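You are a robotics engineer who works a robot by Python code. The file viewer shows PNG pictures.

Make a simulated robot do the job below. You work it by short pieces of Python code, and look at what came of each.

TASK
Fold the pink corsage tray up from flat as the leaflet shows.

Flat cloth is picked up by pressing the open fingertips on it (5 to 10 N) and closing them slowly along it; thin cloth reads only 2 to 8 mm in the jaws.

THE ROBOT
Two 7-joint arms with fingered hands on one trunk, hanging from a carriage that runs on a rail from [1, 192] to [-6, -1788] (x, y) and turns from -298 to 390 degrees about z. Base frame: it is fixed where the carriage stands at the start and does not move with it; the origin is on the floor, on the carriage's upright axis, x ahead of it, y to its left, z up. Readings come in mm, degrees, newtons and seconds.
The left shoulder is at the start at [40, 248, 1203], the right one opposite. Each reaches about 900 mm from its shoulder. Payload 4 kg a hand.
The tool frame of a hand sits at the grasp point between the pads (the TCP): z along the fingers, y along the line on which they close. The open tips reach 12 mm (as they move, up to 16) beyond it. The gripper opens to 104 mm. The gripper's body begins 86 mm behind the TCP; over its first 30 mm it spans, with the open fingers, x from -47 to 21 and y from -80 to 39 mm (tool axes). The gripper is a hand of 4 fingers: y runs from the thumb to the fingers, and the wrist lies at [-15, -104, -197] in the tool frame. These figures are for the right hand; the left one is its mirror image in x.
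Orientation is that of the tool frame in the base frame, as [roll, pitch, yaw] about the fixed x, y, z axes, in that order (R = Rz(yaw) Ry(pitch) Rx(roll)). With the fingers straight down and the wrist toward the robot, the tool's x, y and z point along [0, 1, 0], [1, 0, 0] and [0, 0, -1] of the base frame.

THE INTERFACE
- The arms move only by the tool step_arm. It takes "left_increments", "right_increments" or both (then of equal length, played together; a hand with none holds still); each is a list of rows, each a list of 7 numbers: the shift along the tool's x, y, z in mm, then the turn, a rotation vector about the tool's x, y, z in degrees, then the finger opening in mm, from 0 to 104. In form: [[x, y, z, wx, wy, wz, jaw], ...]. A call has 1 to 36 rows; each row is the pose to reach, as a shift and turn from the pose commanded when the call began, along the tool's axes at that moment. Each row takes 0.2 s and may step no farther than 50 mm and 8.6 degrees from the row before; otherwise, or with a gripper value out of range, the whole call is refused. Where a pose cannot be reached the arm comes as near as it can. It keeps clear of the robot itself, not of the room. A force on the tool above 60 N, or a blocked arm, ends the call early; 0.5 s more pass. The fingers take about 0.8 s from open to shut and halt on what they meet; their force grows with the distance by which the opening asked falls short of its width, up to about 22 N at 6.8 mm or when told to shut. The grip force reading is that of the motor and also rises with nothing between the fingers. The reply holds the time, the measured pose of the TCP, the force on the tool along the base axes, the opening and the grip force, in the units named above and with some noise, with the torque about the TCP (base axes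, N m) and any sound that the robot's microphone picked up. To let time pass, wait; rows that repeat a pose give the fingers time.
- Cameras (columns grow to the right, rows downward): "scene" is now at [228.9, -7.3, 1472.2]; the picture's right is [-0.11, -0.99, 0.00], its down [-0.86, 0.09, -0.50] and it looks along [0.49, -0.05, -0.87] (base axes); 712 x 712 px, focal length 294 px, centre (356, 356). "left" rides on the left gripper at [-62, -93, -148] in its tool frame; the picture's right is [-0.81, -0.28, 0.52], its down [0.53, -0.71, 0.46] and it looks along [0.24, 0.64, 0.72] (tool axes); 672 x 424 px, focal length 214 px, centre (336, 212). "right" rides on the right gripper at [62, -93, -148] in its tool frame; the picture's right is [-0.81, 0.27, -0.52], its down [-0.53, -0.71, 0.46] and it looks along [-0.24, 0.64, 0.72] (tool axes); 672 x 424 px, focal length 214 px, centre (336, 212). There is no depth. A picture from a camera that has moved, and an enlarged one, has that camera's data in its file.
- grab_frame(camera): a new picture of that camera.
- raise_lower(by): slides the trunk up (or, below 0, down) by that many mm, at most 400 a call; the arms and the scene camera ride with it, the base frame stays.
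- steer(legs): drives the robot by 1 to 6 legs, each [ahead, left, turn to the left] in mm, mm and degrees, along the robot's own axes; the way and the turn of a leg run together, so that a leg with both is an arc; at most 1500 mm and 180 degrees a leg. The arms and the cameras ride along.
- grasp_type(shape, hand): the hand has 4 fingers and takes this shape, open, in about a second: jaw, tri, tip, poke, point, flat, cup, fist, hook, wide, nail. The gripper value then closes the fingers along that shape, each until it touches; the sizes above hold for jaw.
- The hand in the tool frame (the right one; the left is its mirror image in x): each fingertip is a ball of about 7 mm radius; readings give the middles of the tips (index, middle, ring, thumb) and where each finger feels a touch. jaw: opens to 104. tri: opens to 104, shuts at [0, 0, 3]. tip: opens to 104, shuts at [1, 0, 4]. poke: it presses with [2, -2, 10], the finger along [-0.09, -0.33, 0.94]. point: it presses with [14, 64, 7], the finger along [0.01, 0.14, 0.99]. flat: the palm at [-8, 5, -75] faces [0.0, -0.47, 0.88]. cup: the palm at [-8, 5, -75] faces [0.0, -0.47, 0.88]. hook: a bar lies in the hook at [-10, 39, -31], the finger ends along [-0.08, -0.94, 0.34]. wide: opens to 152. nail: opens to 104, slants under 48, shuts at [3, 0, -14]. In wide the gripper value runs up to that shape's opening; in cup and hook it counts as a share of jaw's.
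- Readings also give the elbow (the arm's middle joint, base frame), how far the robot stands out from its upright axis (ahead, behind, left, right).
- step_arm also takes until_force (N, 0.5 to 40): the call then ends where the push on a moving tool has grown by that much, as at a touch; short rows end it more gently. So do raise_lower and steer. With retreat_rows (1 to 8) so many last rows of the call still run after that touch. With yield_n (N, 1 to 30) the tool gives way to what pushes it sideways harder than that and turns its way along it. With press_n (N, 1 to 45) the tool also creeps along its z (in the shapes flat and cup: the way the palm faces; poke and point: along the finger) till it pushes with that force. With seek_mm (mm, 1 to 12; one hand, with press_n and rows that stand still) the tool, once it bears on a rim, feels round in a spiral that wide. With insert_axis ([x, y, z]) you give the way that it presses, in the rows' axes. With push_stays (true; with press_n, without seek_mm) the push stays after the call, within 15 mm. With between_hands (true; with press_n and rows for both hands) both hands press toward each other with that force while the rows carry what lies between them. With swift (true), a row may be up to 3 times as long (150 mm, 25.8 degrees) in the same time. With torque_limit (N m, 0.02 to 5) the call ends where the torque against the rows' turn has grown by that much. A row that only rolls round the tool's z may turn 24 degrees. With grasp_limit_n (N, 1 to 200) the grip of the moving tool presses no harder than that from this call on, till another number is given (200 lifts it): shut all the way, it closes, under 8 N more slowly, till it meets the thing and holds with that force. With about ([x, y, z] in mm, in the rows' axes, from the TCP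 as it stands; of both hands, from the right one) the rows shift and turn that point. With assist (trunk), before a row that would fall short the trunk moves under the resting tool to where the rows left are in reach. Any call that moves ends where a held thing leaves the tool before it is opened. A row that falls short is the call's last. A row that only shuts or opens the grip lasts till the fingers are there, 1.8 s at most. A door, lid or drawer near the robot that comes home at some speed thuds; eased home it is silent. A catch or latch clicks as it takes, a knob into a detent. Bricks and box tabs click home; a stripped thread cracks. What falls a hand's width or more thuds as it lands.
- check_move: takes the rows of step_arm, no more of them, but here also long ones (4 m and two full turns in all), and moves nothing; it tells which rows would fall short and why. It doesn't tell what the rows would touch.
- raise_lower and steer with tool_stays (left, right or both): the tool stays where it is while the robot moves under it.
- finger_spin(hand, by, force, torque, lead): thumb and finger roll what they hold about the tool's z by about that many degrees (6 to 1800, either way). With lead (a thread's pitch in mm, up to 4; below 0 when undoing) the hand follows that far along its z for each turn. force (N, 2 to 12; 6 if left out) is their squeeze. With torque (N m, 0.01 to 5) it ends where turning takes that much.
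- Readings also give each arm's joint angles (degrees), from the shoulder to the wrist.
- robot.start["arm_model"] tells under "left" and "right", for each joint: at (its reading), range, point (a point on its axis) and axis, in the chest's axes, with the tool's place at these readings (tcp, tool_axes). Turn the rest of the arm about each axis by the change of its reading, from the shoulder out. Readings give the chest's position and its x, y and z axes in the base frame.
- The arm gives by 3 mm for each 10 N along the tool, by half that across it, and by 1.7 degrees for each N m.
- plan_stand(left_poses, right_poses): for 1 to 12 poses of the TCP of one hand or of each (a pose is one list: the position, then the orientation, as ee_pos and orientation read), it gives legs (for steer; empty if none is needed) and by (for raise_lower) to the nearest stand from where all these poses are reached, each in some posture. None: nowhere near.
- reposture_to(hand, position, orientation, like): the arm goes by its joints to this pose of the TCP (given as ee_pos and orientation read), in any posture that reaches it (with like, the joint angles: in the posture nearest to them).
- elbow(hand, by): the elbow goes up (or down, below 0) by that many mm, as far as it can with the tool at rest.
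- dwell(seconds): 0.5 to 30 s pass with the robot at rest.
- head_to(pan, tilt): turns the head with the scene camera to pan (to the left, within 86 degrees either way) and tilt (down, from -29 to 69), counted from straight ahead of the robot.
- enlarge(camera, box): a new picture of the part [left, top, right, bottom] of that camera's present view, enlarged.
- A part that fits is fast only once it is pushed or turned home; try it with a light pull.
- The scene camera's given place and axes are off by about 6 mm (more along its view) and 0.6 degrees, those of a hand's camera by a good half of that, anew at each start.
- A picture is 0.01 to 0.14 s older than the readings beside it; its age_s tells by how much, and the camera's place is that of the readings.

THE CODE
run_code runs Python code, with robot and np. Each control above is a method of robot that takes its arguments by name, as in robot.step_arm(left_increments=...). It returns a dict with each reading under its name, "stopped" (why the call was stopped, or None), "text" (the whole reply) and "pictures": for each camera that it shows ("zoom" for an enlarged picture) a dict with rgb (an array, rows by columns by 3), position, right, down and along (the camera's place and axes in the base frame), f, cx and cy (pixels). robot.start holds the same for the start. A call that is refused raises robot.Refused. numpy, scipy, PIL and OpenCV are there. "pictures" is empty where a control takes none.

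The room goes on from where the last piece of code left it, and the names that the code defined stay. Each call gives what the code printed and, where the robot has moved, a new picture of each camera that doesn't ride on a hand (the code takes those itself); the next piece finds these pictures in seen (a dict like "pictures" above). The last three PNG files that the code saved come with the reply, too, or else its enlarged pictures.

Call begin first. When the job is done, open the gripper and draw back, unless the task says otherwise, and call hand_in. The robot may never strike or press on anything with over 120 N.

Request:
begin()

```text
The code runs in /workdir/runs/start0.
time_s: 0.0
left_ee_pos: [584.4, 252.4, 1173.7]
left_orientation: [-180.0, -0.1, 90.1]
left_wrist_force: [0.2, -0.6, 0.5]
left_ft_torque: [-0.02, -0.04, 0.0]
left_gripper_width: 103.6
left_grip_force: 0.1
left_shape: jaw
left_fingertips: [[-5.6, 58.5, 2.3], [10.9, 59.1, 3.8], [28.3, 60.0, 0.2], [-0.6, -58.8, 1.7]]
left_joint angles: [62.1, 29.9, -21.2, 102.6, 38.8, -113.4, 26.8]
left_elbow: [306.3, 400.3, 1093.8]
right_ee_pos: [602.0, -227.6, 1152.7]
right_orientation: [180.0, 0.0, 90.0]
right_wrist_force: [0.3, -0.8, -1.1]
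right_ft_torque: [0.01, -0.02, 0.0]
right_gripper_width: 103.4
right_grip_force: 0.0
right_shape: jaw
right_fingertips: [[6.2, 58.0, 2.7], [-12.3, 59.3, 3.4], [-28.9, 58.8, -0.7], [1.1, -58.9, 2.1]]
right_joint angles: [123.4, 50.2, -109.8, 100.3, 83.3, -68.3, 51.8]
right_elbow: [236.8, -478.8, 1318.1]
trunk travel left (down, up): [-325.0, 438.0]
robot x, y, heading: [-2.9, 1.1, -0.2]
stands out: [678.0, 94.0, 479.0, 557.0]
chest position: [0.4, 0.0, 1202.8]
chest axes: [[1.0, 0.0, 0.0], [0.0, 1.0, 0.0], [0.0, 0.0, 1.0]]
head pan, tilt: [-6.0, 60.3]
at 0 s; pictures: scene
```

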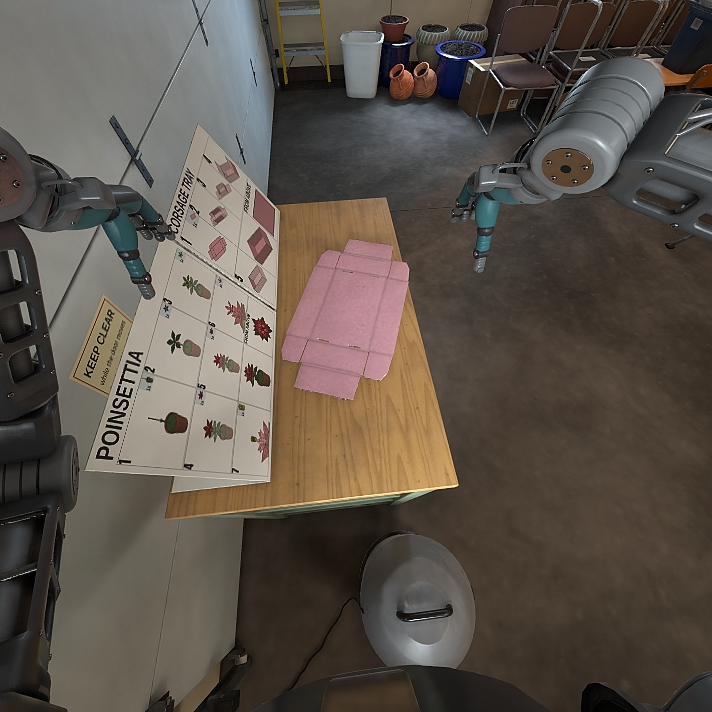

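```python
print(robot.start.keys())
print(robot.start['arm_model'])
from PIL import Image
def save(p,name):
    Image.fromarray(p['rgb']).save(name)
r=robot.enlarge(camera='scene',box=[150,120,310,320]); save(r['pictures']['zoom'],'a.png')
r=robot.enlarge(camera='scene',box=[260,220,440,410]); save(r['pictures']['zoom'],'b.png')
print({k:v for k,v in r['pictures']['zoom'].items() if k!='rgb'})
```

```text
dict_keys(['stopped', 'text', 'time_s', 'left_ee_pos', 'left_orientation', 'left_wrist_force', 'left_ft_torque', 'left_gripper_width', 'left_grip_force', 'left_shape', 'left_fingertips', 'left_joint angles', 'left_elbow', 'right_ee_pos', 'right_orientation', 'right_wrist_force', 'right_ft_torque', 'right_gripper_width', 'right_grip_force', 'right_shape', 'right_fingertips', 'right_joint angles', 'right_elbow', 'trunk travel left (down, up)', 'robot x, y, heading', 'stands out', 'chest position', 'chest axes', 'head pan, tilt', 'pictures', 'arm_model'])
{'left': {'at': [62.08, 29.95, -21.15, 102.57, 38.78, -113.42, 26.8], 'range': [[-66.0, 170.0], [-23.0, 147.0], [-147.0, 147.0], [2.0, 144.0], [-164.0, 164.0], [-115.0, 115.0], [-172.0, 172.0]], 'point': [[40.0, 176.5, 0.0], [40.0, 248.3, 0.0], [114.5, 296.9, -39.5], [306.8, 400.6, -108.9], [380.4, 367.0, -24.9], [479.6, 268.0, 168.8], [512.7, 268.0, 124.8]], 'axis': [[0.0, -1.0, 0.0], [0.4682, 0.0, 0.8836], [-0.7656, -0.4992, 0.4057], [0.2424, -0.8081, -0.5369], [-0.4149, 0.4139, -0.8103], [-0.3603, -0.8925, -0.2714], [-0.6017, 0.0001, 0.7987]], 'slides': [False, False, False, False, False, False, False], 'tcp': [584.0, 253.0, -28.5], 'tool_axes': [[0.0002, 1.0, 0.0], [1.0, -0.0002, -0.0001], [-0.0001, 0.0, -1.0]]}, 'right': {'at': [123.42, 50.24, -109.79, 100.35, 83.31, -68.3, 51.81], 'range': [[-66.0, 170.0], [-23.0,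 147.0], [-147.0, 147.0], [2.0, 144.0], [-164.0, 164.0], [-115.0, 115.0], [-172.0, 172.0]], 'point': [[40.0, -176.5, 0.0], [40.0, -248.3, 0.0], [92.0, -323.1, 34.3], [237.5, -479.2, 117.9], [334.7, -417.0, 134.9], [497.6, -242.5, 146.9], [530.7, -242.5, 103.0]], 'axis': [[0.0, -1.0, 0.0], [0.5507, 0.0, -0.8347], [0.5339, -0.7687, 0.3522], [-0.3009, 0.2166, 0.9287], [0.6815, 0.7301, 0.0505], [0.6275, -0.6185, 0.473], [0.6018, -0.0001, -0.7986]], 'slides': [False, False, False, False, False, False, False], 'tcp': [602.1, -227.5, -50.3], 'tool_axes': [[0.0003, 1.0, 0.0001], [1.0, -0.0003, 0.0], [0.0, 0.0001, -1.0]]}}
{'position': array([ 228.9,   -7.3, 1472.2]), 'right': array([-0.1052, -0.9945,  0.    ]), 'down': array([-0.8634,  0.0913, -0.4961]), 'along': array([ 0.4934, -0.0522, -0.8683]), 'f': 1103.0, 'cx': 378.5, 'cy': 509.6, 'age_s': 0.039}
at 0 s; pictures: a.png, b.png
```

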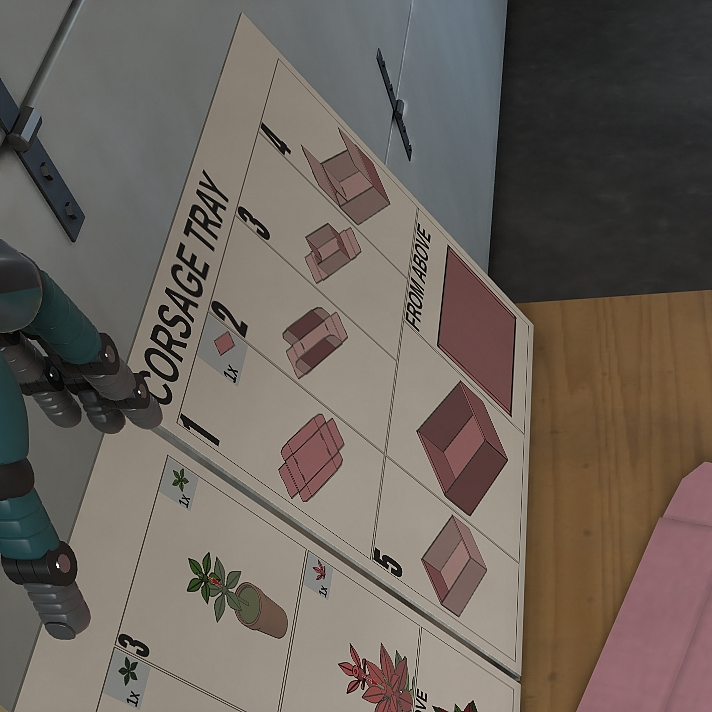

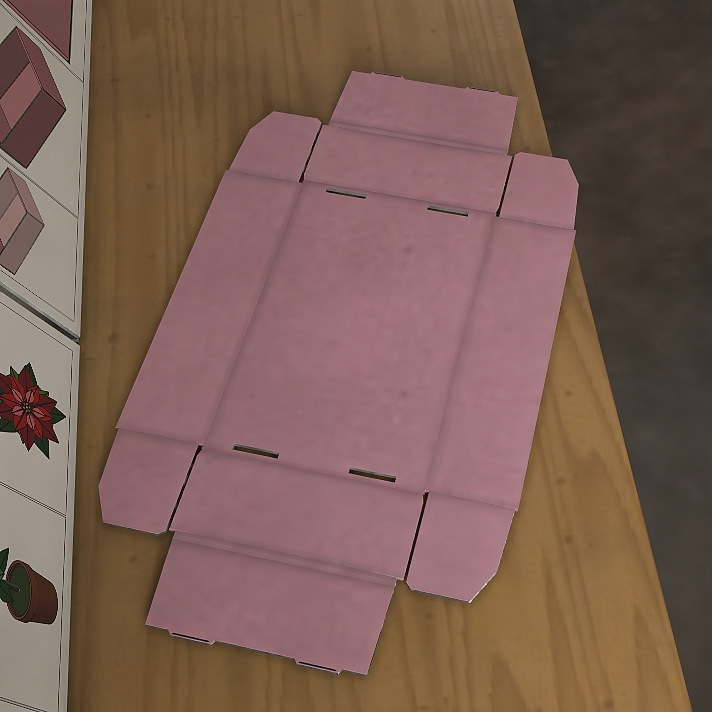

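```python
import cv2
r=robot.enlarge(camera='scene',box=[195,195,245,270]); Image.fromarray(np.rot90(r['pictures']['zoom']['rgb'],-1)).save('a.png')
r=robot.enlarge(camera='scene',box=[200,140,260,205]); Image.fromarray(np.rot90(r['pictures']['zoom']['rgb'],-1)).save('b.png')
r=robot.enlarge(camera='scene',box=[220,175,290,300]); Image.fromarray(np.rot90(r['pictures']['zoom']['rgb'],-1)).save('c.png')
```

```text
at 0 s; pictures: a.png, b.png, c.png
```

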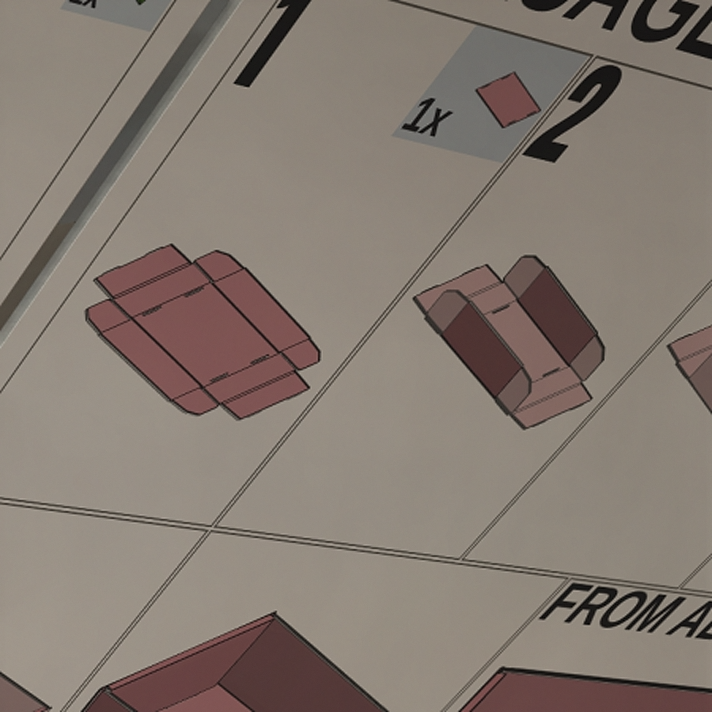

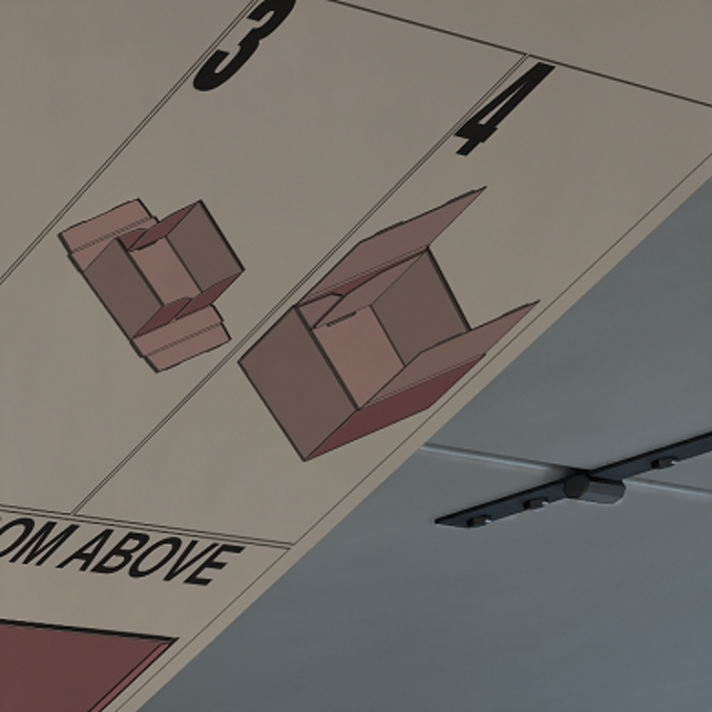

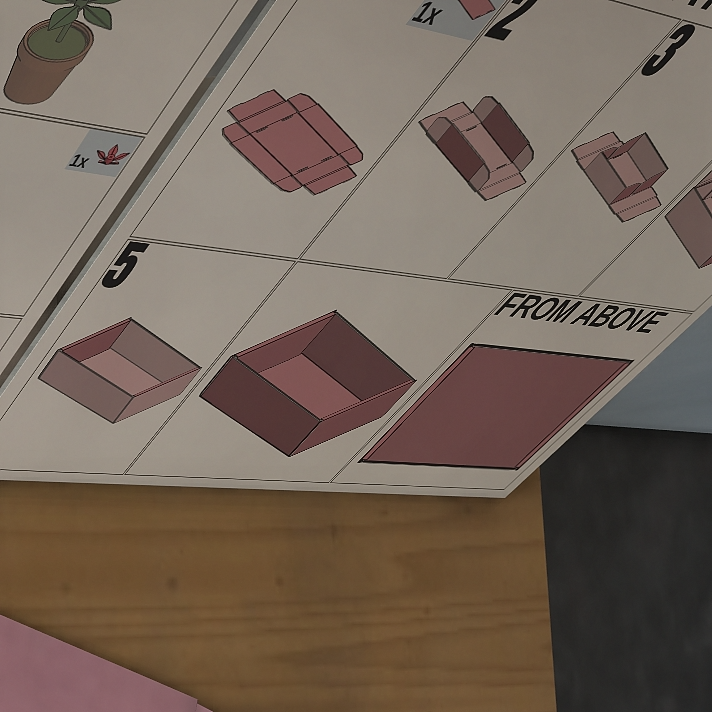

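```python
P0={}
for c in ['scene','left','right']:
    r=robot.grab_frame(camera=c); P0[c]=r['pictures'][c]; 
    print(c,{k:v for k,v in P0[c].items() if k!='rgb'})
save(P0['left'],'a.png');save(P0['right'],'b.png')
def ray(p,u,v):
    d=np.array(p['along'])+np.array(p['right'])*(u-p['cx'])/p['f']+np.array(p['down'])*(v-p['cy'])/p['f']
    return np.array(p['position'],float),d/np.linalg.norm(d)
def onz(p,u,v,z):
    o,d=ray(p,u,v); return o+d*(z-o[2])/d[2]
def proj(p,X):
    d=np.array(X,float)-p['position']; z=d@p['along']
    return np.array([p['cx']+p['f']*(d@p['right'])/z,p['cy']+p['f']*(d@p['down'])/z])
def tri(obs):
    A=np.zeros((3,3));b=np.zeros(3)
    for p,u,v in obs:
        o,d=ray(p,u,v);M=np.eye(3)-np.outer(d,d);A+=M;b+=M@o
    X=np.linalg.solve(A,b)
    return X,[np.round(proj(p,X)-[u,v],1) for p,u,v in obs]
```

```text
scene {'position': array([ 228.9,   -7.3, 1472.2]), 'right': array([-0.1052, -0.9945,  0.    ]), 'down': array([-0.8634,  0.0913, -0.4961]), 'along': array([ 0.4934, -0.0522, -0.8683]), 'f': 294.3, 'cx': 356.0, 'cy': 356.0, 'age_s': 0.039}
left {'position': array([ 490.8,  191.4, 1322.2]), 'right': array([-0.2757, -0.8108, -0.5162]), 'down': array([-0.7141,  0.5323, -0.4547]), 'along': array([ 0.6434,  0.2432, -0.7258]), 'f': 213.7, 'cx': 336.0, 'cy': 212.0, 'age_s': 0.035}
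right {'position': array([ 509. , -164.8, 1300. ]), 'right': array([ 0.2758, -0.8099,  0.5177]), 'down': array([-0.7135, -0.5334, -0.4542]), 'along': array([ 0.644 , -0.2441, -0.725 ]), 'f': 213.7, 'cx': 336.0, 'cy': 212.0, 'age_s': 0.048}
at 0 s; pictures: a.png, b.png
```

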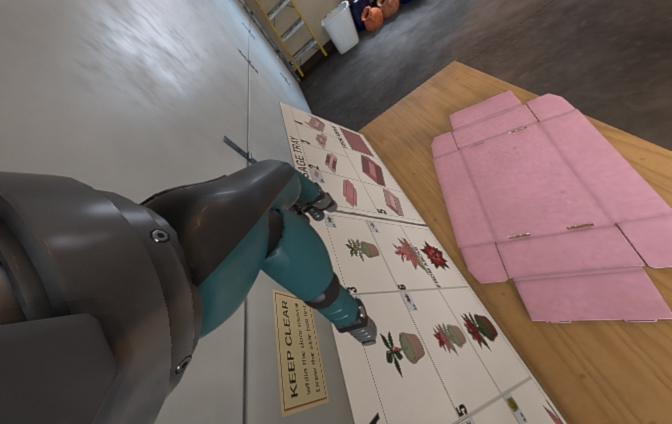

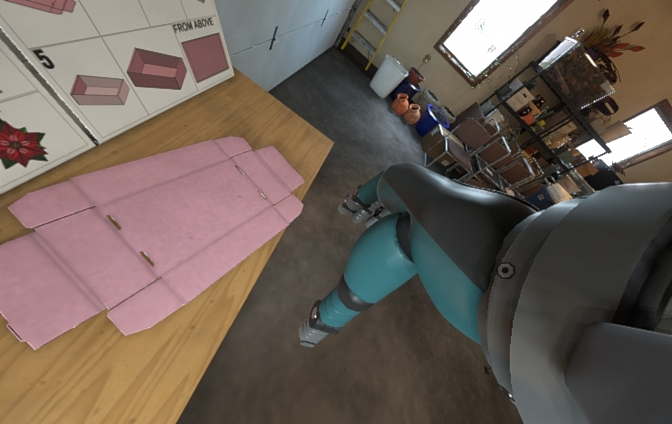

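```python
Z={}
Z['s']=robot.enlarge(camera='scene',box=[270,225,440,405])['pictures']['zoom']; save(Z['s'],'a.png')
Z['l']=robot.enlarge(camera='left',box=[420,80,672,330])['pictures']['zoom']; save(Z['l'],'b.png')
Z['r']=robot.enlarge(camera='right',box=[0,120,320,360])['pictures']['zoom']; save(Z['r'],'c.png')
print([z['rgb'].shape for z in Z.values()])
```

```text
[(712, 712, 3), (424, 672, 3), (424, 672, 3)]
at 0 s; pictures: a.png, b.png, c.png
```

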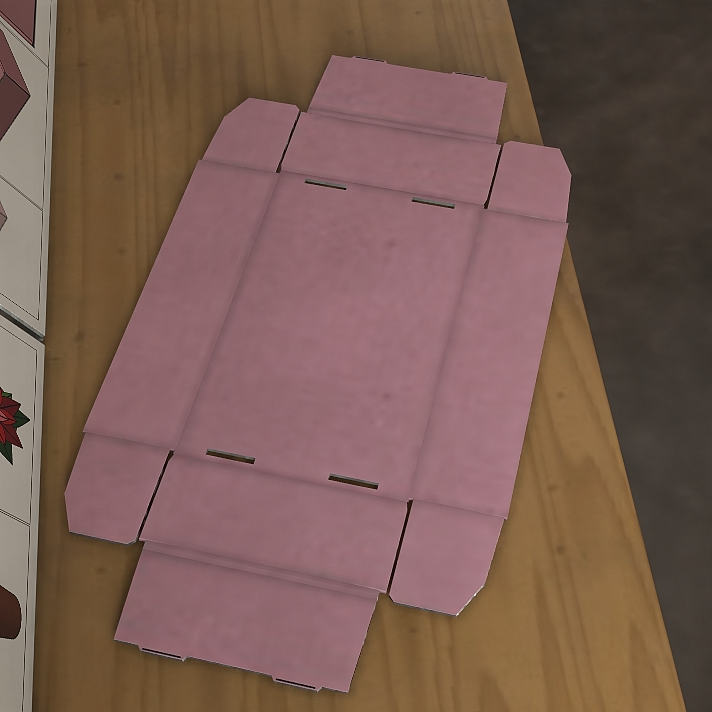

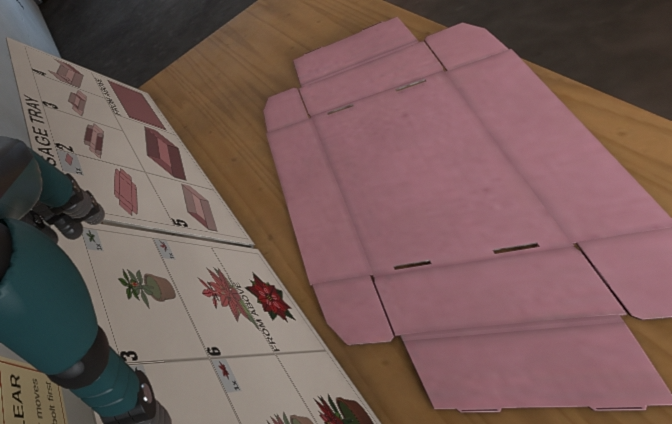

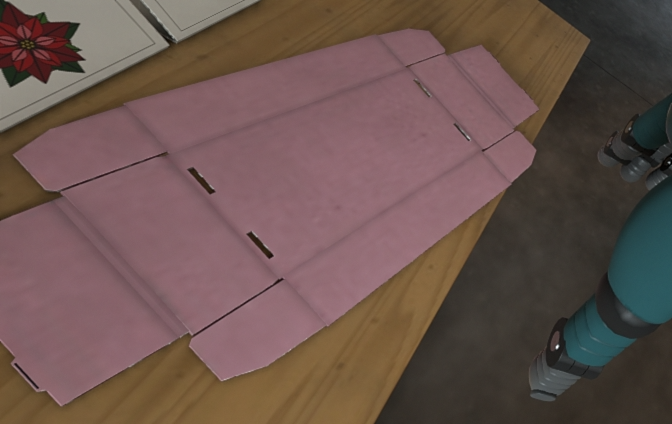

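```python
pts={
'NL':[(173,451),(373,276),(167,153)],
'NR':[(411,500),(577,243),(283,279)],
'FL':[(279,172),(309,117),(407,67)],
'FR':[(486,208),(445,69),(482,150)],
'sNL':[(231,457),(412,265),(202,180)],
'sNR':[(354,482),(516,248),(260,245)],
'sFL':[(326,185),(340,109),(423,88)],
'sFR':[(433,203),(412,85),(462,132)],
'flapFL':[(332,56),(294,59),(482,45)],
'flapFR':[(507,83),(396,17),(539,108)],
}
for k,v in pts.items():
    X,e=tri([(Z[c],*uv) for c,uv in zip('slr',v)])
    print(k,X.round(1),e)
```

```text
NL [630.2  71.5 855.8] [array([-5.5, 13.7]), array([ 1.2, -7.9]), array([-1. , -2.4])]
NR [577.6 -73.7 857.5] [array([-2.8, 14.7]), array([  0.3, -10. ]), array([-2.1, -2.5])]
FL [867.4 -13.3 852.8] [array([-2.5, 12.5]), array([ 0. , -4.9]), array([ 0.5, -1.7])]
FR [ 811.4 -157.3  858. ] [array([-2.5, 12.4]), array([ 0.2, -6. ]), array([ 0.2, -1.5])]
sNL [622.9  35.4 854.7] [array([-5.1, 13.4]), array([ 0.9, -8.1]), array([-1., -2.])]
sNR [594.9 -39.8 856.6] [array([-4.1, 14.3]), array([ 0.9, -9.2]), array([-1.3, -2.4])]
sFL [849.7 -46.9 854. ] [array([-1.7, 12.4]), array([-0.5, -5.4]), array([-0.1, -1.4])]
sFR [ 819.  -121.5  857.7] [array([-0.9, 13.8]), array([-0.7, -6.7]), array([-0.7, -1.6])]
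flapFL [985.6 -65.7 855.1] [array([ 0.5, 12.3]), array([-1.1, -4.3]), array([-0.1, -1.5])]
flapFR [ 937.3 -194.2  857. ] [array([-1.9, 13.7]), array([-0.8, -6.4]), array([-0. , -0.9])]
at 0 s; pictures: none, as the robot has not moved
```

```python
S=Z['s']
for zt in [856]:
    out={'NL':(173,451),'NR':(411,500),'FL':(279,172),'FR':(486,208),
     'wallL_N':(83,432),'wallL_F':(198,160),'wallR_N':(508,519),'wallR_F':(568,223),
     'earNL_in':(136,542),'earNL_o1':(69,531),'earNL_o2':(65,495),'earNR_in':(391,601),'earNR_o1':(457,614),'earNR_o2':(485,586),
     'endN_L':(142,540),'endN_R':(386,592),'flapN_L0':(146,548),'flapN_R0':(378,598),'flapN_L':(115,639),'flapN_R':(348,691),
     'tabNL0':(139,648),'tabNL1':(184,660),'tabNR0':(273,680),'tabNR1':(319,690),
     'slotNL0':(207,452),'slotNL1':(255,461),'slotNR0':(329,477),'slotNR1':(378,487),
     'endF_L':(301,112),'endF_R':(500,144),'flapFL':(332,56),'flapFR':(507,83)}
    W={k:onz(S,*v,zt) for k,v in out.items()}
    c=(W['NL']+W['NR']+W['FL']+W['FR'])/4
    a=(W['FL']+W['FR']-W['NL']-W['NR']);a/=np.linalg.norm(a);b=np.array([-a[1],a[0],0])
    print(c,np.degrees(np.arctan2(a[1],a[0])))
    for k,v in W.items(): print(k,v.round(0),np.round([(v-c)@a,(v-c)@b],1))
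s=P0['scene']
for k,uv in {'tNL':(165,518),'tNR':(458,486),'tFR':(386,197),'tFL':(280,204),'leafN':(270,482),'leafF':(280,208),'leafback':(173,491)}.items(): print(k,onz(s,*uv,855).round(0))
print(tri([(s,197,124),(P0['left'],280,102)]))
print(tri([(s,386,197),(P0['left'],455,61),(P0['right'],334,142)]))
```

```text
[732.49324395 -46.64648866 856.        ] -19.589868867978733
NL [640.  68. 856.] [-125.5   76.8]
NR [589. -77. 856.] [-125.5  -76.8]
FL [876. -16. 856.] [125.4  77.2]
FR [ 825. -161.  856.] [125.6 -77.2]
wallL_N [660. 124. 856.] [-125.2  136.9]
wallL_F [895.  43. 856.] [123.2 138.7]
wallR_N [ 569. -134.  856.] [-124.7 -137.1]
wallR_F [ 804. -217.  856.] [ 125.  -136.6]
earNL_in [577.  92. 856.] [-193.    78.1]
earNL_o1 [589. 132. 856.] [-195.3  120. ]
earNL_o2 [615. 135. 856.] [-171.9  131.4]
earNR_in [522. -57. 856.] [-195.4  -80. ]
earNR_o1 [509. -94. 856.] [-194.5 -119.2]
earNR_o2 [ 525. -113.  856.] [-172.8 -131.8]
endN_L [578.  88. 856.] [-190.9   75. ]
endN_R [528. -54. 856.] [-190.4  -75.9]
flapN_L0 [572.  86. 856.] [-195.5   70.9]
flapN_R0 [524. -49. 856.] [-195.3  -72.2]
flapN_L [514. 104. 856.] [-256.2   69. ]
flapN_R [469. -26. 856.] [-255.6  -68.9]
tabNL0 [507.  91. 856.] [-258.3   53.8]
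tabNL1 [497.  65. 856.] [-259.3   26.4]
tabNR0 [480.  16. 856.] [-259.2  -26.2]
tabNR1 [471. -10. 856.] [-258.9  -52.9]
slotNL0 [637.  46. 856.] [-121.2   55.7]
slotNL1 [627.  17. 856.] [-120.6   24.4]
slotNR0 [610. -28. 856.] [-121.2  -23.6]
slotNR1 [600. -58. 856.] [-121.1  -54.9]
endF_L [938. -37. 856.] [190.4  77.9]
endF_R [ 888. -182.  856.] [192.  -75.5]
flapFL [999. -67. 856.] [257.5  70.5]
flapFR [ 953. -199.  856.] [259. -69.]
tNL [276. 341. 855.]
tNR [ 272. -210.  855.]
tFR [1205. -216.  855.]
tFL [1203.  151.  855.]
leafN [317. 151. 855.]
leafF [1181.  151.  855.]
leafback [321. 335. 855.]
(array([1164.31937959,  305.60249481, 1105.00746124]), [array([1.2, 2.1]), array([-1.4, -1. ])])
(array([1179.41415276, -211.29582658,  856.45290904]), [array([-0.1,  4.1]), array([-1. , -3.6]), array([ 0. , -0.4])])
at 0 s; pictures: none, as the robot has not moved
```

```python
z=robot.enlarge(camera='scene',box=[275,340,345,405])['pictures']['zoom']; save(z,'a.png')
z=robot.enlarge(camera='right',box=[60,260,200,350])['pictures']['zoom']; save(z,'b.png')
z=robot.enlarge(camera='left',box=[450,230,590,330])['pictures']['zoom']; save(z,'c.png')
```

```text
at 0 s; pictures: a.png, b.png, c.png
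```

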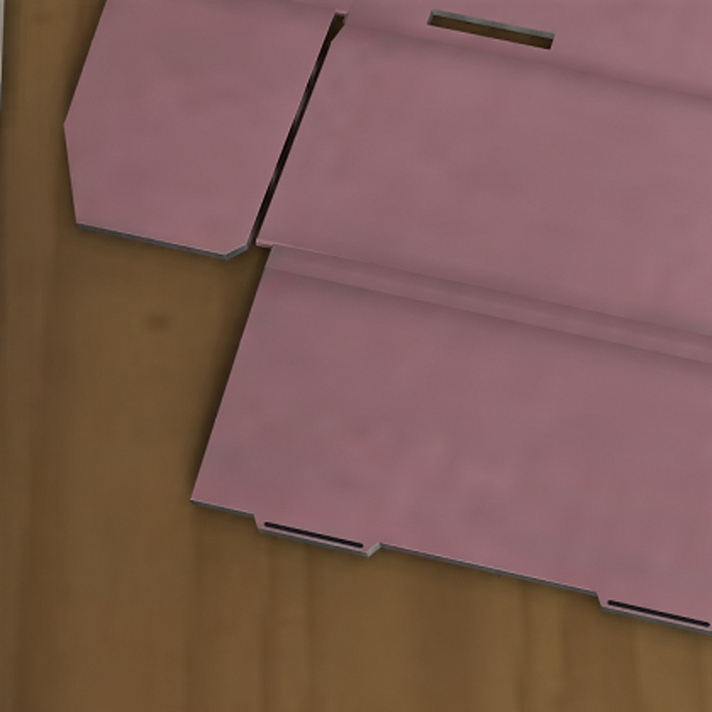

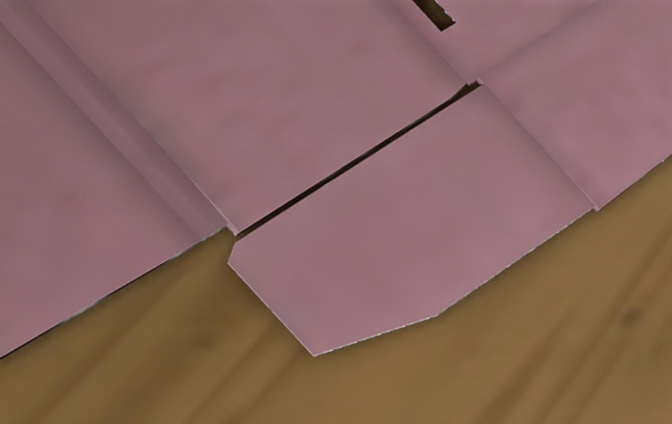

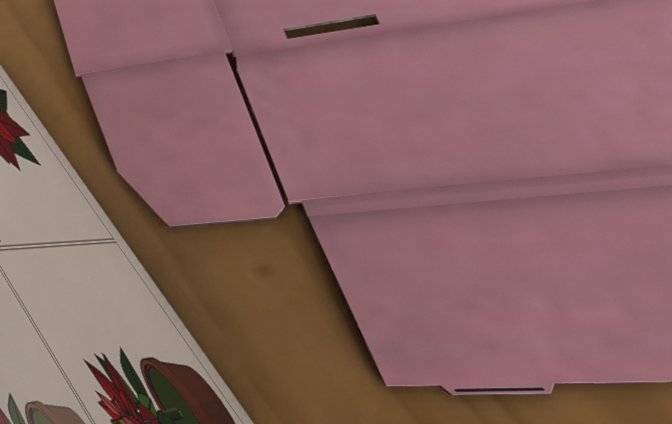

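```python
from scipy.spatial.transform import Rotation as Rot, Slerp
np.set_printoptions(suppress=True,precision=1,linewidth=160)
ST=dict(robot.start)
CMD={}; JAW={'left':104,'right':104}
def Rof(o): return Rot.from_euler('xyz',o,degrees=True).as_matrix()
def Eof(R): return Rot.from_matrix(R).as_euler('xyz',degrees=True)
def Rax(ax,deg): ax=np.array(ax,float); return Rot.from_rotvec(np.radians(deg)*ax/np.linalg.norm(ax)).as_matrix()
def upd(r):
    for k,v in r.items():
        if k!='pictures': ST[k]=v
    return r
def meas(h): return np.array(ST[h+'_ee_pos'],float),Rof(ST[h+'_orientation'])
def sync(h=None):
    for k in ([h] if h else ['left','right']): CMD[k]=meas(k)
sync()
def tips(h):
    p,R=meas(h); return p+np.array(ST[h+'_fingertips'])@R.T
def rep(hs=('left','right')):
    print('t',ST['time_s'],'stopped:',ST.get('stopped'))
    for h in hs: print(' ',h,np.array(ST[h+'_ee_pos']),np.array(ST[h+'_orientation']),'F',np.array(ST[h+'_wrist_force']),'T',ST[h+'_ft_torque'],'w',ST[h+'_gripper_width'],'g',ST[h+'_grip_force'])
    for l in ST['text'].split('\n'):
        if any(w in l.lower() for w in ['sound','touch','short','heard','click','thud','feel']): print('  >',l)
def row(h,p,R,j):
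    p0,R0=CMD[h]
    return [float(x) for x in list(R0.T@(np.array(p)-p0))+list(np.degrees(Rot.from_matrix(R0.T@R).as_rotvec()))+[j]]
def interp(a,b,n):
    sl=Slerp([0,1],Rot.from_matrix([a[1],b[1]]))
    return [(a[0]+(b[0]-a[0])*t,sl(t).as_matrix(),a[2]+(b[2]-a[2])*t) for t in np.arange(1,n+1)/n]
def nsteps(a,b,v,w):
    return int(max(1,np.ceil(np.linalg.norm(b[0]-a[0])/v),np.ceil(np.degrees(Rot.from_matrix(a[1].T@b[1]).magnitude())/w)))
def play(paths,quiet=False,**kw):
    n=max(len(v) for v in paths.values())
    paths={h:v+[v[-1]]*(n-len(v)) for h,v in paths.items()}
    for i in range(0,n,36):
        args={h+'_increments':[row(h,*q) for q in v[i:i+36]] for h,v in paths.items()}
        r=upd(robot.step_arm(**args,**kw))
        for h,v in paths.items():
            q=v[i:i+36][-1]; JAW[h]=q[2]
            if r['stopped'] or 'press_n' in kw or 'yield_n' in kw: sync(h)
            else:
                CMD[h]=(np.array(q[0],float),q[1])
                e=np.linalg.norm(meas(h)[0]-q[0])
                if e>4: print('!! off',h,round(e,1))
        if r['stopped']: break
    if not quiet: rep(list(paths))
    return r
def cur(h): return (CMD[h][0].copy(),CMD[h][1].copy(),JAW[h])
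def seg(h,wps,v=25,w=6,start=None):
    a=start or cur(h); out=[]
    for b in wps:
        b=(a[0] if b[0] is None else np.array(b[0],float), a[1] if b[1] is None else b[1], a[2] if len(b)<3 or b[2] is None else b[2])
        out+=interp(a,b,nsteps(a,b,v,w)); a=b
    return out
def go(h,p=None,R=None,j=None,v=25,w=6,**kw): return play({h:seg(h,[(p,R,j)],v,w)},**kw)
def chk(h,path):
    idx=np.unique(np.linspace(0,len(path)-1,min(36,len(path))).round().astype(int))
    r=robot.check_move(**{h+'_increments':[row(h,*path[i]) for i in idx]}); return r['text']
def grab(c): return robot.grab_frame(camera=c)['pictures'][c]
def zoom(c,box): return robot.enlarge(camera=c,box=[int(b) for b in box])['pictures']['zoom']
def zoomat(c,X,half):
    p=grab(c); u,v=proj(p,X); H,Wd=p['rgb'].shape[:2]; hv=half*H/Wd
    u=np.clip(u,half,Wd-half); v=np.clip(v,hv,H-hv)
    return zoom(c,[u-half,v-hv,u+half,v+hv])
RD=Rof([180,0,90])
r=upd(robot.grasp_type(shape='nail',hand='right')); print(r['text'])
r=go('right',j=30)
print(r['text'])
save(zoomat('scene',meas('right')[0]+[0,0,40],70),'a.png'); save(grab('right'),'b.png')
```

```text
time_s: 0.9
left_ee_pos: [584.4, 252.4, 1173.7]
left_orientation: [-180.0, -0.1, 90.1]
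left_wrist_force: [-0.4, 0.7, 0.5]
left_ft_torque: [-0.01, -0.04, -0.03]
left_gripper_width: 103.6
left_grip_force: 0.0
left_shape: jaw
left_fingertips: [[-5.6, 58.5, 2.3], [10.9, 59.1, 3.8], [28.3, 60.0, 0.2], [-0.6, -58.8, 1.7]]
left_joint angles: [62.1, 29.9, -21.2, 102.6, 38.8, -113.4, 26.8]
left_elbow: [306.3, 400.3, 1093.8]
right_ee_pos: [601.9, -227.6, 1152.7]
right_orientation: [180.0, 0.0, 90.0]
right_wrist_force: [-0.2, -0.2, -0.9]
right_ft_torque: [0.0, -0.03, 0.03]
right_gripper_width: 103.2
right_grip_force: 0.0
right_shape: nail
right_fingertips: [[0.6, 58.0, 3.1], [-9.8, -3.0, -43.2], [-25.3, -6.6, -49.6], [1.1, -58.9, 2.1]]
right_joint angles: [123.4, 50.2, -109.8, 100.4, 83.3, -68.3, 51.8]
right_elbow: [236.8, -478.8, 1318.1]
trunk travel left (down, up): [-325.0, 438.0]
robot x, y, heading: [-2.9, 1.1, -0.2]
stands out: [669.0, 94.0, 479.0, 557.0]
chest position: [0.4, 0.0, 1202.8]
chest axes: [[1.0, 0.0, 0.0], [0.0, 1.0, 0.0], [0.0, 0.0, 1.0]]
head pan, tilt: [-6.0, 60.3]
t 2.8 stopped: None
  right [ 602.  -227.6 1152.7] [180.   0.  90.] F [ 1.   0.2 -0.5] T [0.01, 0.0, 0.03] w 29.0 g 0.0
time_s: 2.8
left_ee_pos: [584.4, 252.4, 1173.7]
left_orientation: [-180.0, -0.1, 90.1]
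left_wrist_force: [0.1, -1.2, -0.1]
left_mean force: [0.08, 0.14, 0.12]
left_ft_torque: [0.0, 0.0, 0.0]
left_gripper_width: 103.6
left_grip_force: 0.1
left_shape: jaw
left_fingertips: [[-5.6, 58.5, 2.3], [10.9, 59.1, 3.8], [28.3, 60.0, 0.2], [-0.6, -58.8, 1.7]]
left_joint angles: [62.1, 29.9, -21.2, 102.6, 38.8, -113.4, 26.8]
left_elbow: [306.3, 400.3, 1093.8]
right_ee_pos: [602.0, -227.6, 1152.7]
right_orientation: [180.0, 0.0, 90.0]
right_wrist_force: [1.0, 0.2, -0.5]
right_mean force: [-0.01, -0.1, 0.08]
right_ft_torque: [0.01, 0.0, 0.03]
right_gripper_width: 29.0
right_grip_force: 0.0
right_shape: nail
right_fingertips: [[2.0, 21.2, -13.8], [-9.0, -3.7, -47.2], [-25.0, -7.4, -55.6], [0.8, -22.3, -14.9]]
right_joint angles: [123.4, 50.2, -109.8, 100.3, 83.3, -68.3, 51.8]
right_elbow: [236.8, -478.8, 1318.1]
right joints allow a turn about the tool's z of: [130.0, -130.0]
trunk travel left (down, up): [-325.0, 438.0]
robot x, y, heading: [-2.9, 1.1, -0.2]
stands out: [666.0, 94.0, 479.0, 557.0]
chest position: [0.4, 0.0, 1202.8]
chest axes: [[1.0, 0.0, 0.0], [0.0, 1.0, 0.0], [0.0, 0.0, 1.0]]
head pan, tilt: [-6.0, 60.3]
at 3 s; pictures: scene, a.png, b.png
```

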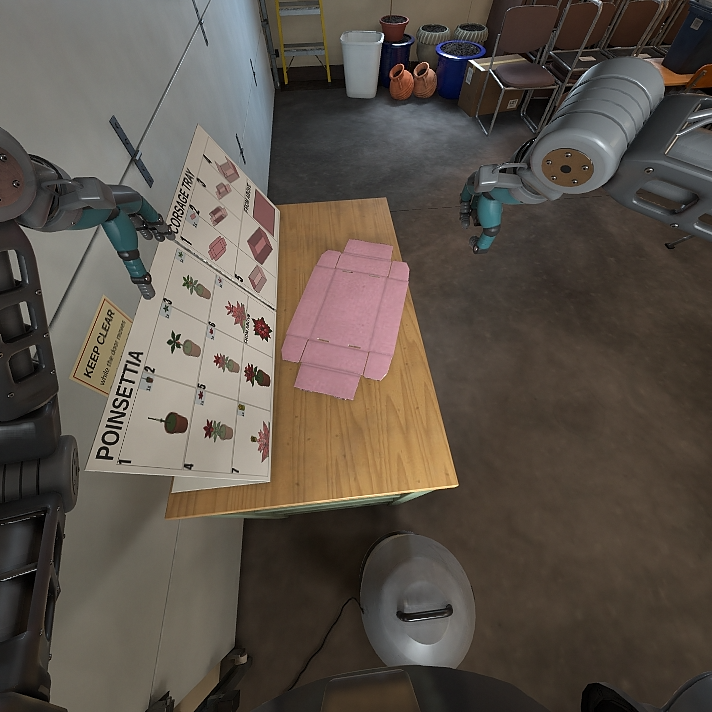

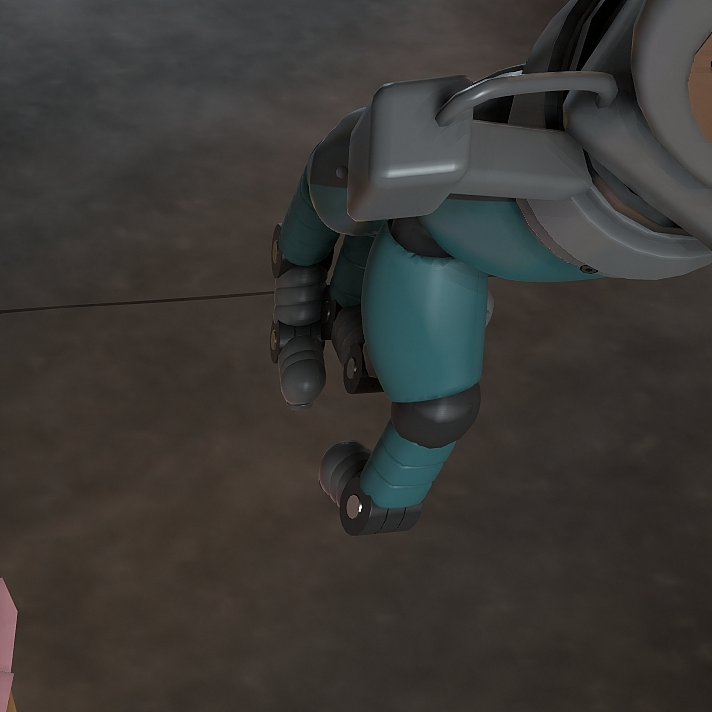

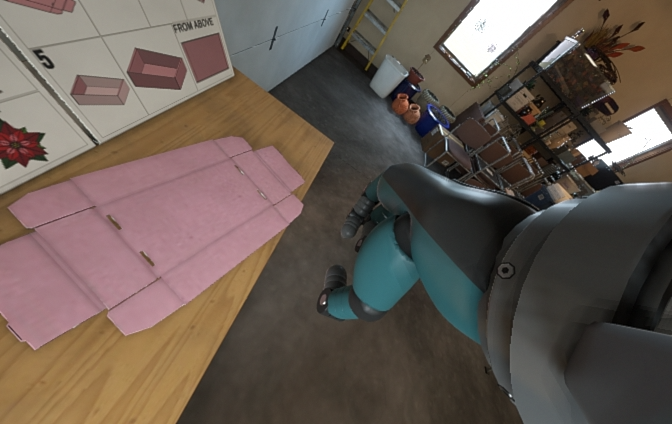

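```python
def Rxz(x=None,y=None,z=None):
    n=lambda v:np.array(v,float)/np.linalg.norm(v)
    if x is None:
        z=n(z); y=n(np.array(y,float)-z*(np.array(y,float)@z)); x=np.cross(y,z)
    elif y is None:
        x=n(x); z=n(np.array(z,float)-x*(np.array(z,float)@x)); y=np.cross(z,x)
    return np.array([x,y,z]).T
p=np.array([520,-40,1150.]); cam=np.array([229,-7,1472.])
R=Rxz(x=cam-p,z=[0,1,0])
path=seg('right',[(p,R,30)],25,7)
print(chk('right',path))
```

```text
every row is in reach
right fingertips at the last pose, as now bent (base frame): [[534.0, -54.0, 1167.0], [521.0, -87.0, 1143.0], [529.0, -98.0, 1130.0], [502.0, -55.0, 1137.0]]
at 3 s; pictures: scene
```

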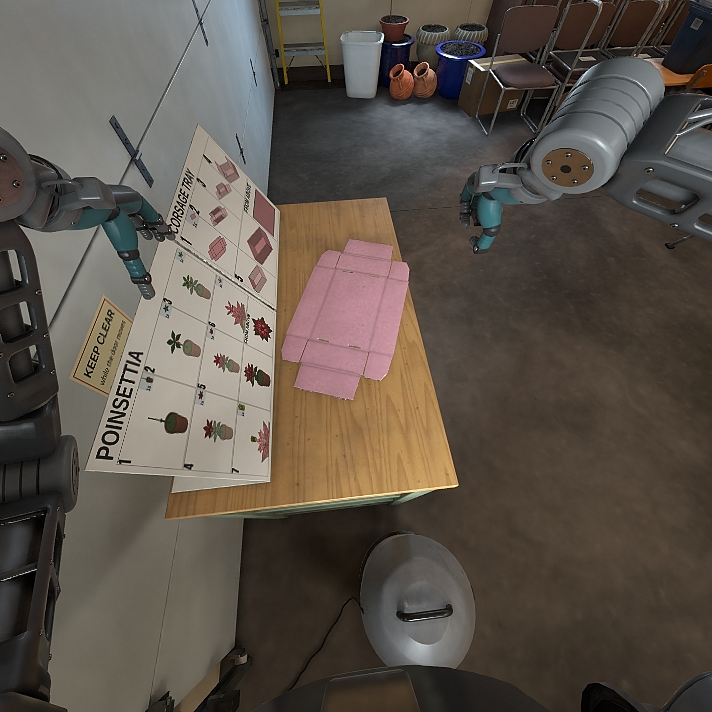

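```python
play({'right':path})
from PIL import ImageDraw
def side(name):
    p,R=meas('right')
    z=zoomat('scene',p+R@[0,0,-55],75)
    # rectify onto tool plane x=0: cols = y, rows = z
    ys=np.arange(-110,130,0.5); zs=np.arange(-170,40,0.5)
    Y,Zz=np.meshgrid(ys,zs); P=p+Y[...,None]*R[:,1]+Zz[...,None]*R[:,2]-z['position']
    d=P@z['along']; u=z['cx']+z['f']*(P@z['right'])/d; v=z['cy']+z['f']*(P@z['down'])/d
    im=cv2.remap(z['rgb'],u.astype('f4'),v.astype('f4'),cv2.INTER_LINEAR)
    im=Image.fromarray(im); D=ImageDraw.Draw(im)
    for y in range(-100,130,20):
        for zz in range(-160,40,20): D.point([((y+110)*2+a,(zz+170)*2+b) for a in(0,1) for b in(0,1)],fill=(255,255,0) if y and zz else (255,0,0))
    for t in ST['right_fingertips']:
        D.ellipse([(t[1]+110-7)*2,(t[2]+170-7)*2,(t[1]+110+7)*2,(t[2]+170+7)*2],outline=(0,255,0))
    D.text((5,5),name,fill=(255,255,255)); print(name,ST['right_fingertips'])
    return np.array(im)
ims=[]
for sh,js in [('nail',[40,0]),('tip',[104,40,0]),('jaw',[104,40,0]),('poke',[None]),('point',[None]),('hook',[104]),('flat',[None])]:
    upd(robot.grasp_type(shape=sh,hand='right'))
    for j in js:
        if j is not None: go('right',j=j,quiet=True)
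        ims.append(side(f'{sh} {j}'))
for i,n in enumerate('abc'):
    g=ims[4*i:4*i+4]; Image.fromarray(np.vstack([np.hstack(g[:2]),np.hstack(g[2:])])).save(n+'.png')
```

```text
t 6.2 stopped: None
  right [ 520.2  -39.2 1149.9] [ 94.5 -47.5 173.7] F [ 0.3  0.1 -0.4] T [0.0, -0.01, 0.02] w 29.5 g 0.0
nail 40 [[1.7, 25.8, -14.6], [-9.0, -3.7, -47.2], [-25.0, -7.2, -54.6], [1.1, -27.8, -15.1]]
nail 0 [[4.6, 4.9, -13.1], [-8.7, -4.5, -47.3], [-25.0, -7.2, -54.6], [1.6, -6.7, -14.0]]
tip 104 [[-0.2, 58.3, 1.5], [-9.1, -4.5, -47.0], [-24.9, -7.8, -55.9], [-0.1, -58.9, 1.7]]
tip 40 [[0.8, 25.7, 3.9], [-9.1, -4.5, -47.0], [-24.9, -8.0, -55.4], [0.0, -27.7, 3.2]]
tip 0 [[2.6, 3.5, 3.7], [-9.3, -3.5, -49.4], [-24.3, -7.3, -58.0], [-0.8, -6.1, 3.7]]
jaw 104 [[5.6, 58.4, 3.3], [-9.9, 58.3, 3.5], [-27.1, 59.3, 0.5], [0.0, -58.7, 1.0]]
jaw 40 [[6.4, 27.0, 4.0], [-11.2, 27.9, 4.0], [-26.9, 27.6, -0.2], [0.4, -28.6, 2.9]]
jaw 0 [[5.6, 3.6, 4.5], [-11.3, 5.3, 2.9], [-26.8, 3.3, 0.8], [0.2, -5.1, 3.6]]
poke None [[2.4, 2.5, 4.2], [-8.9, -2.5, -42.1], [-25.2, -7.6, -52.4], [10.2, -1.4, -37.0]]
point None [[14.6, 63.4, -0.6], [-10.4, -6.9, -54.6], [-25.5, -11.6, -57.4], [17.7, 33.0, -26.5]]
hook 104 [[7.7, 33.1, -17.9], [-9.1, 37.0, -9.4], [-27.6, 31.5, -15.6], [48.8, 48.9, -42.3]]
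flat None [[10.9, 91.7, -21.6], [-10.7, 103.8, -18.1], [-31.7, 93.8, -19.3], [40.0, 55.7, -45.4]]
at 32 s; pictures: scene, a.png, b.png, c.png
```

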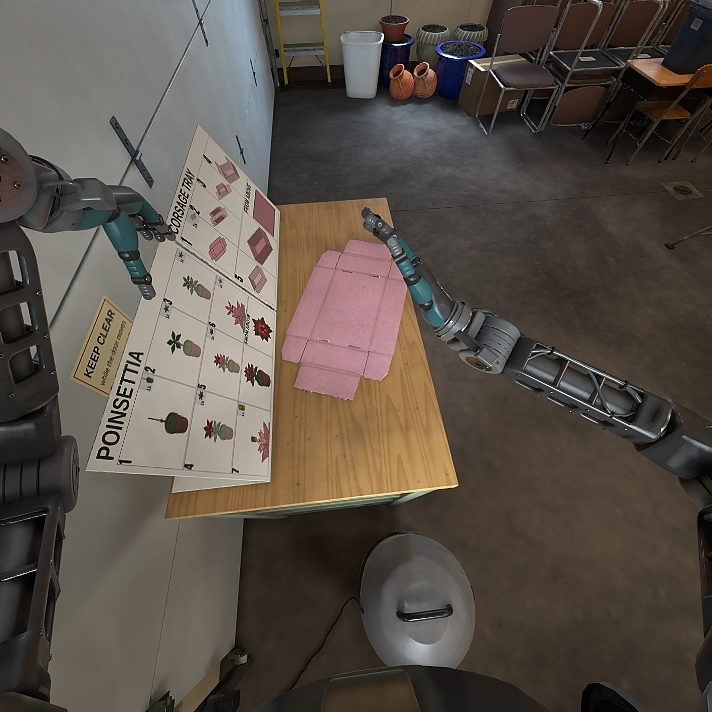

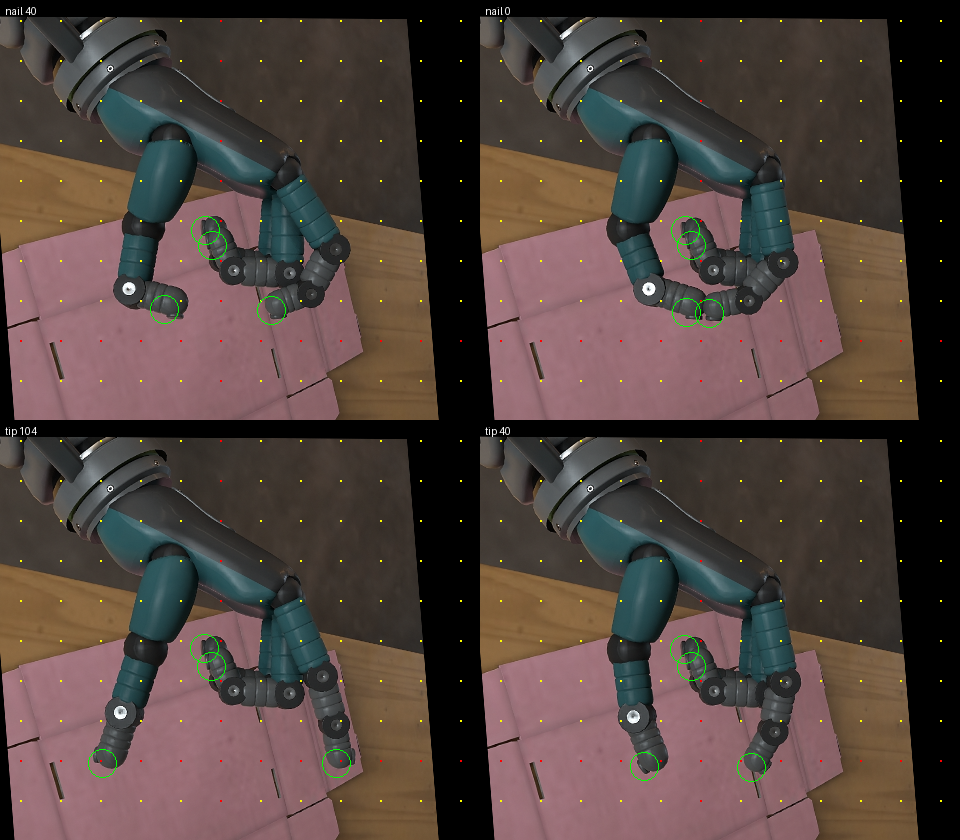

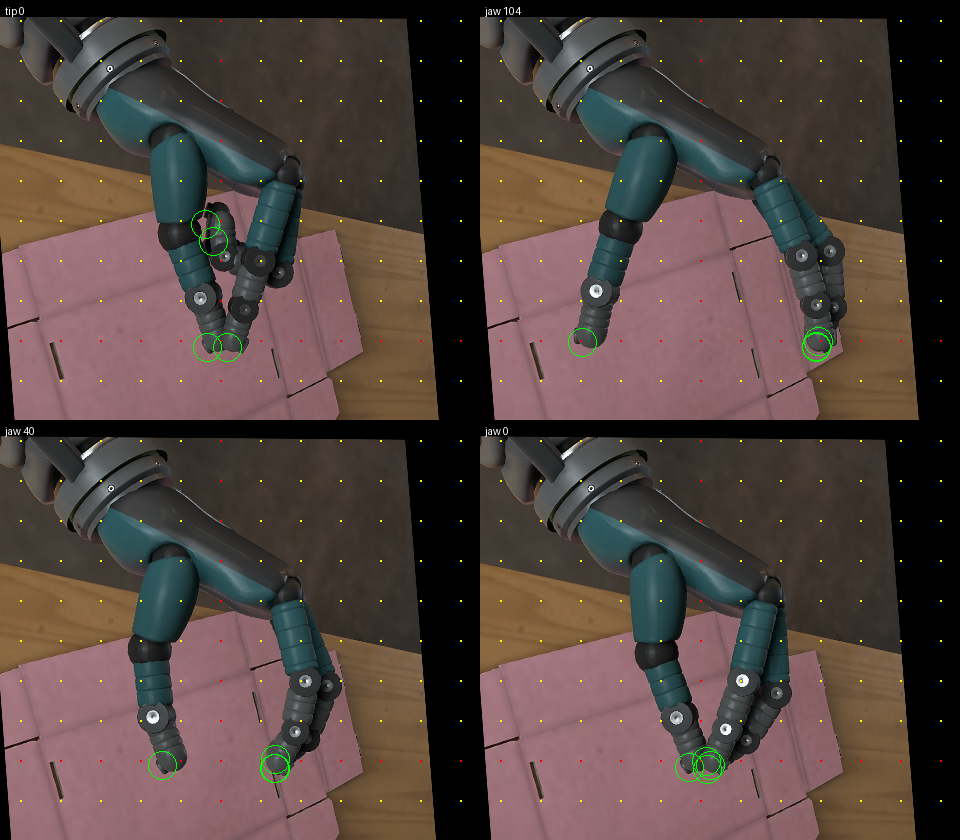

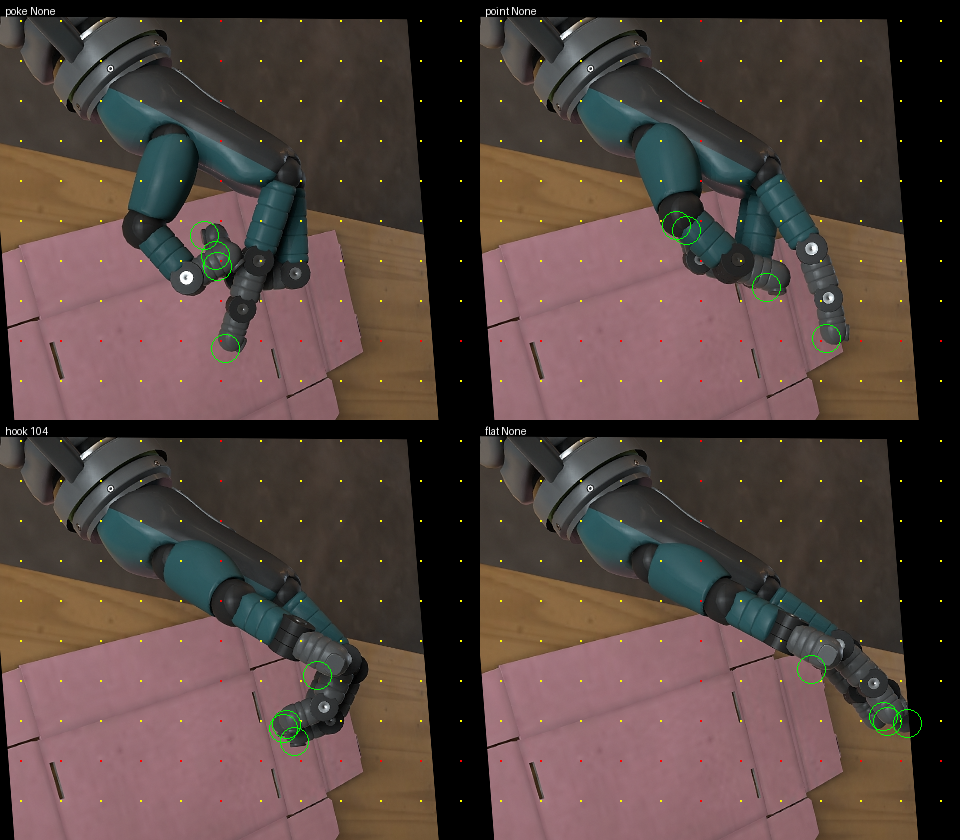

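```python
print(onz(P0['scene'],86,470,1105))
upd(robot.grasp_type(shape='tip',hand='right')); JAW['right']=104
r=upd(robot.raise_lower(by=150)); sync(); rep()
r=upd(robot.elbow(hand='left',by=200)); sync(); rep(); print(ST['left_elbow'],ST['left_joint angles'],ST['right_elbow'])
```

```text
[ 317.4  302.8 1105. ]
t 35.3 stopped: None
  left [ 583.9  251.9 1323.5] [-180.    -0.1   90.1] F [ 0.7  0.  -0.2] T [-0.02, -0.03, 0.0] w 103.6 g 0.0
  right [ 519.4  -40.4 1299.1] [ 94.7 -47.6 173.5] F [ 0.2 -0.7 -0.3] T [0.02, -0.01, -0.01] w 99.8 g 0.0
t 36.3 stopped: stopped (left hand): the arm was blocked (forearm on something outside); the commanded pose is now the measured one
  left [ 582.5  250.6 1322.8] [-180.    -0.1   90.1] F [0.9 1.3 0.1] T [0.01, -0.02, -0.02] w 103.6 g 0.0
  right [ 519.   -40.9 1298.7] [ 94.8 -47.6 173.5] F [-0.6  0.  -0.9] T [-0.02, 0.02, 0.02] w 99.8 g 0.1
[293.6, 427.5, 1266.8] [65.7, 36.3, -28.5, 102.7, 46.5, -108.9, 32.3] [208.0, -500.8, 1229.3]
at 36 s; pictures: scene
```

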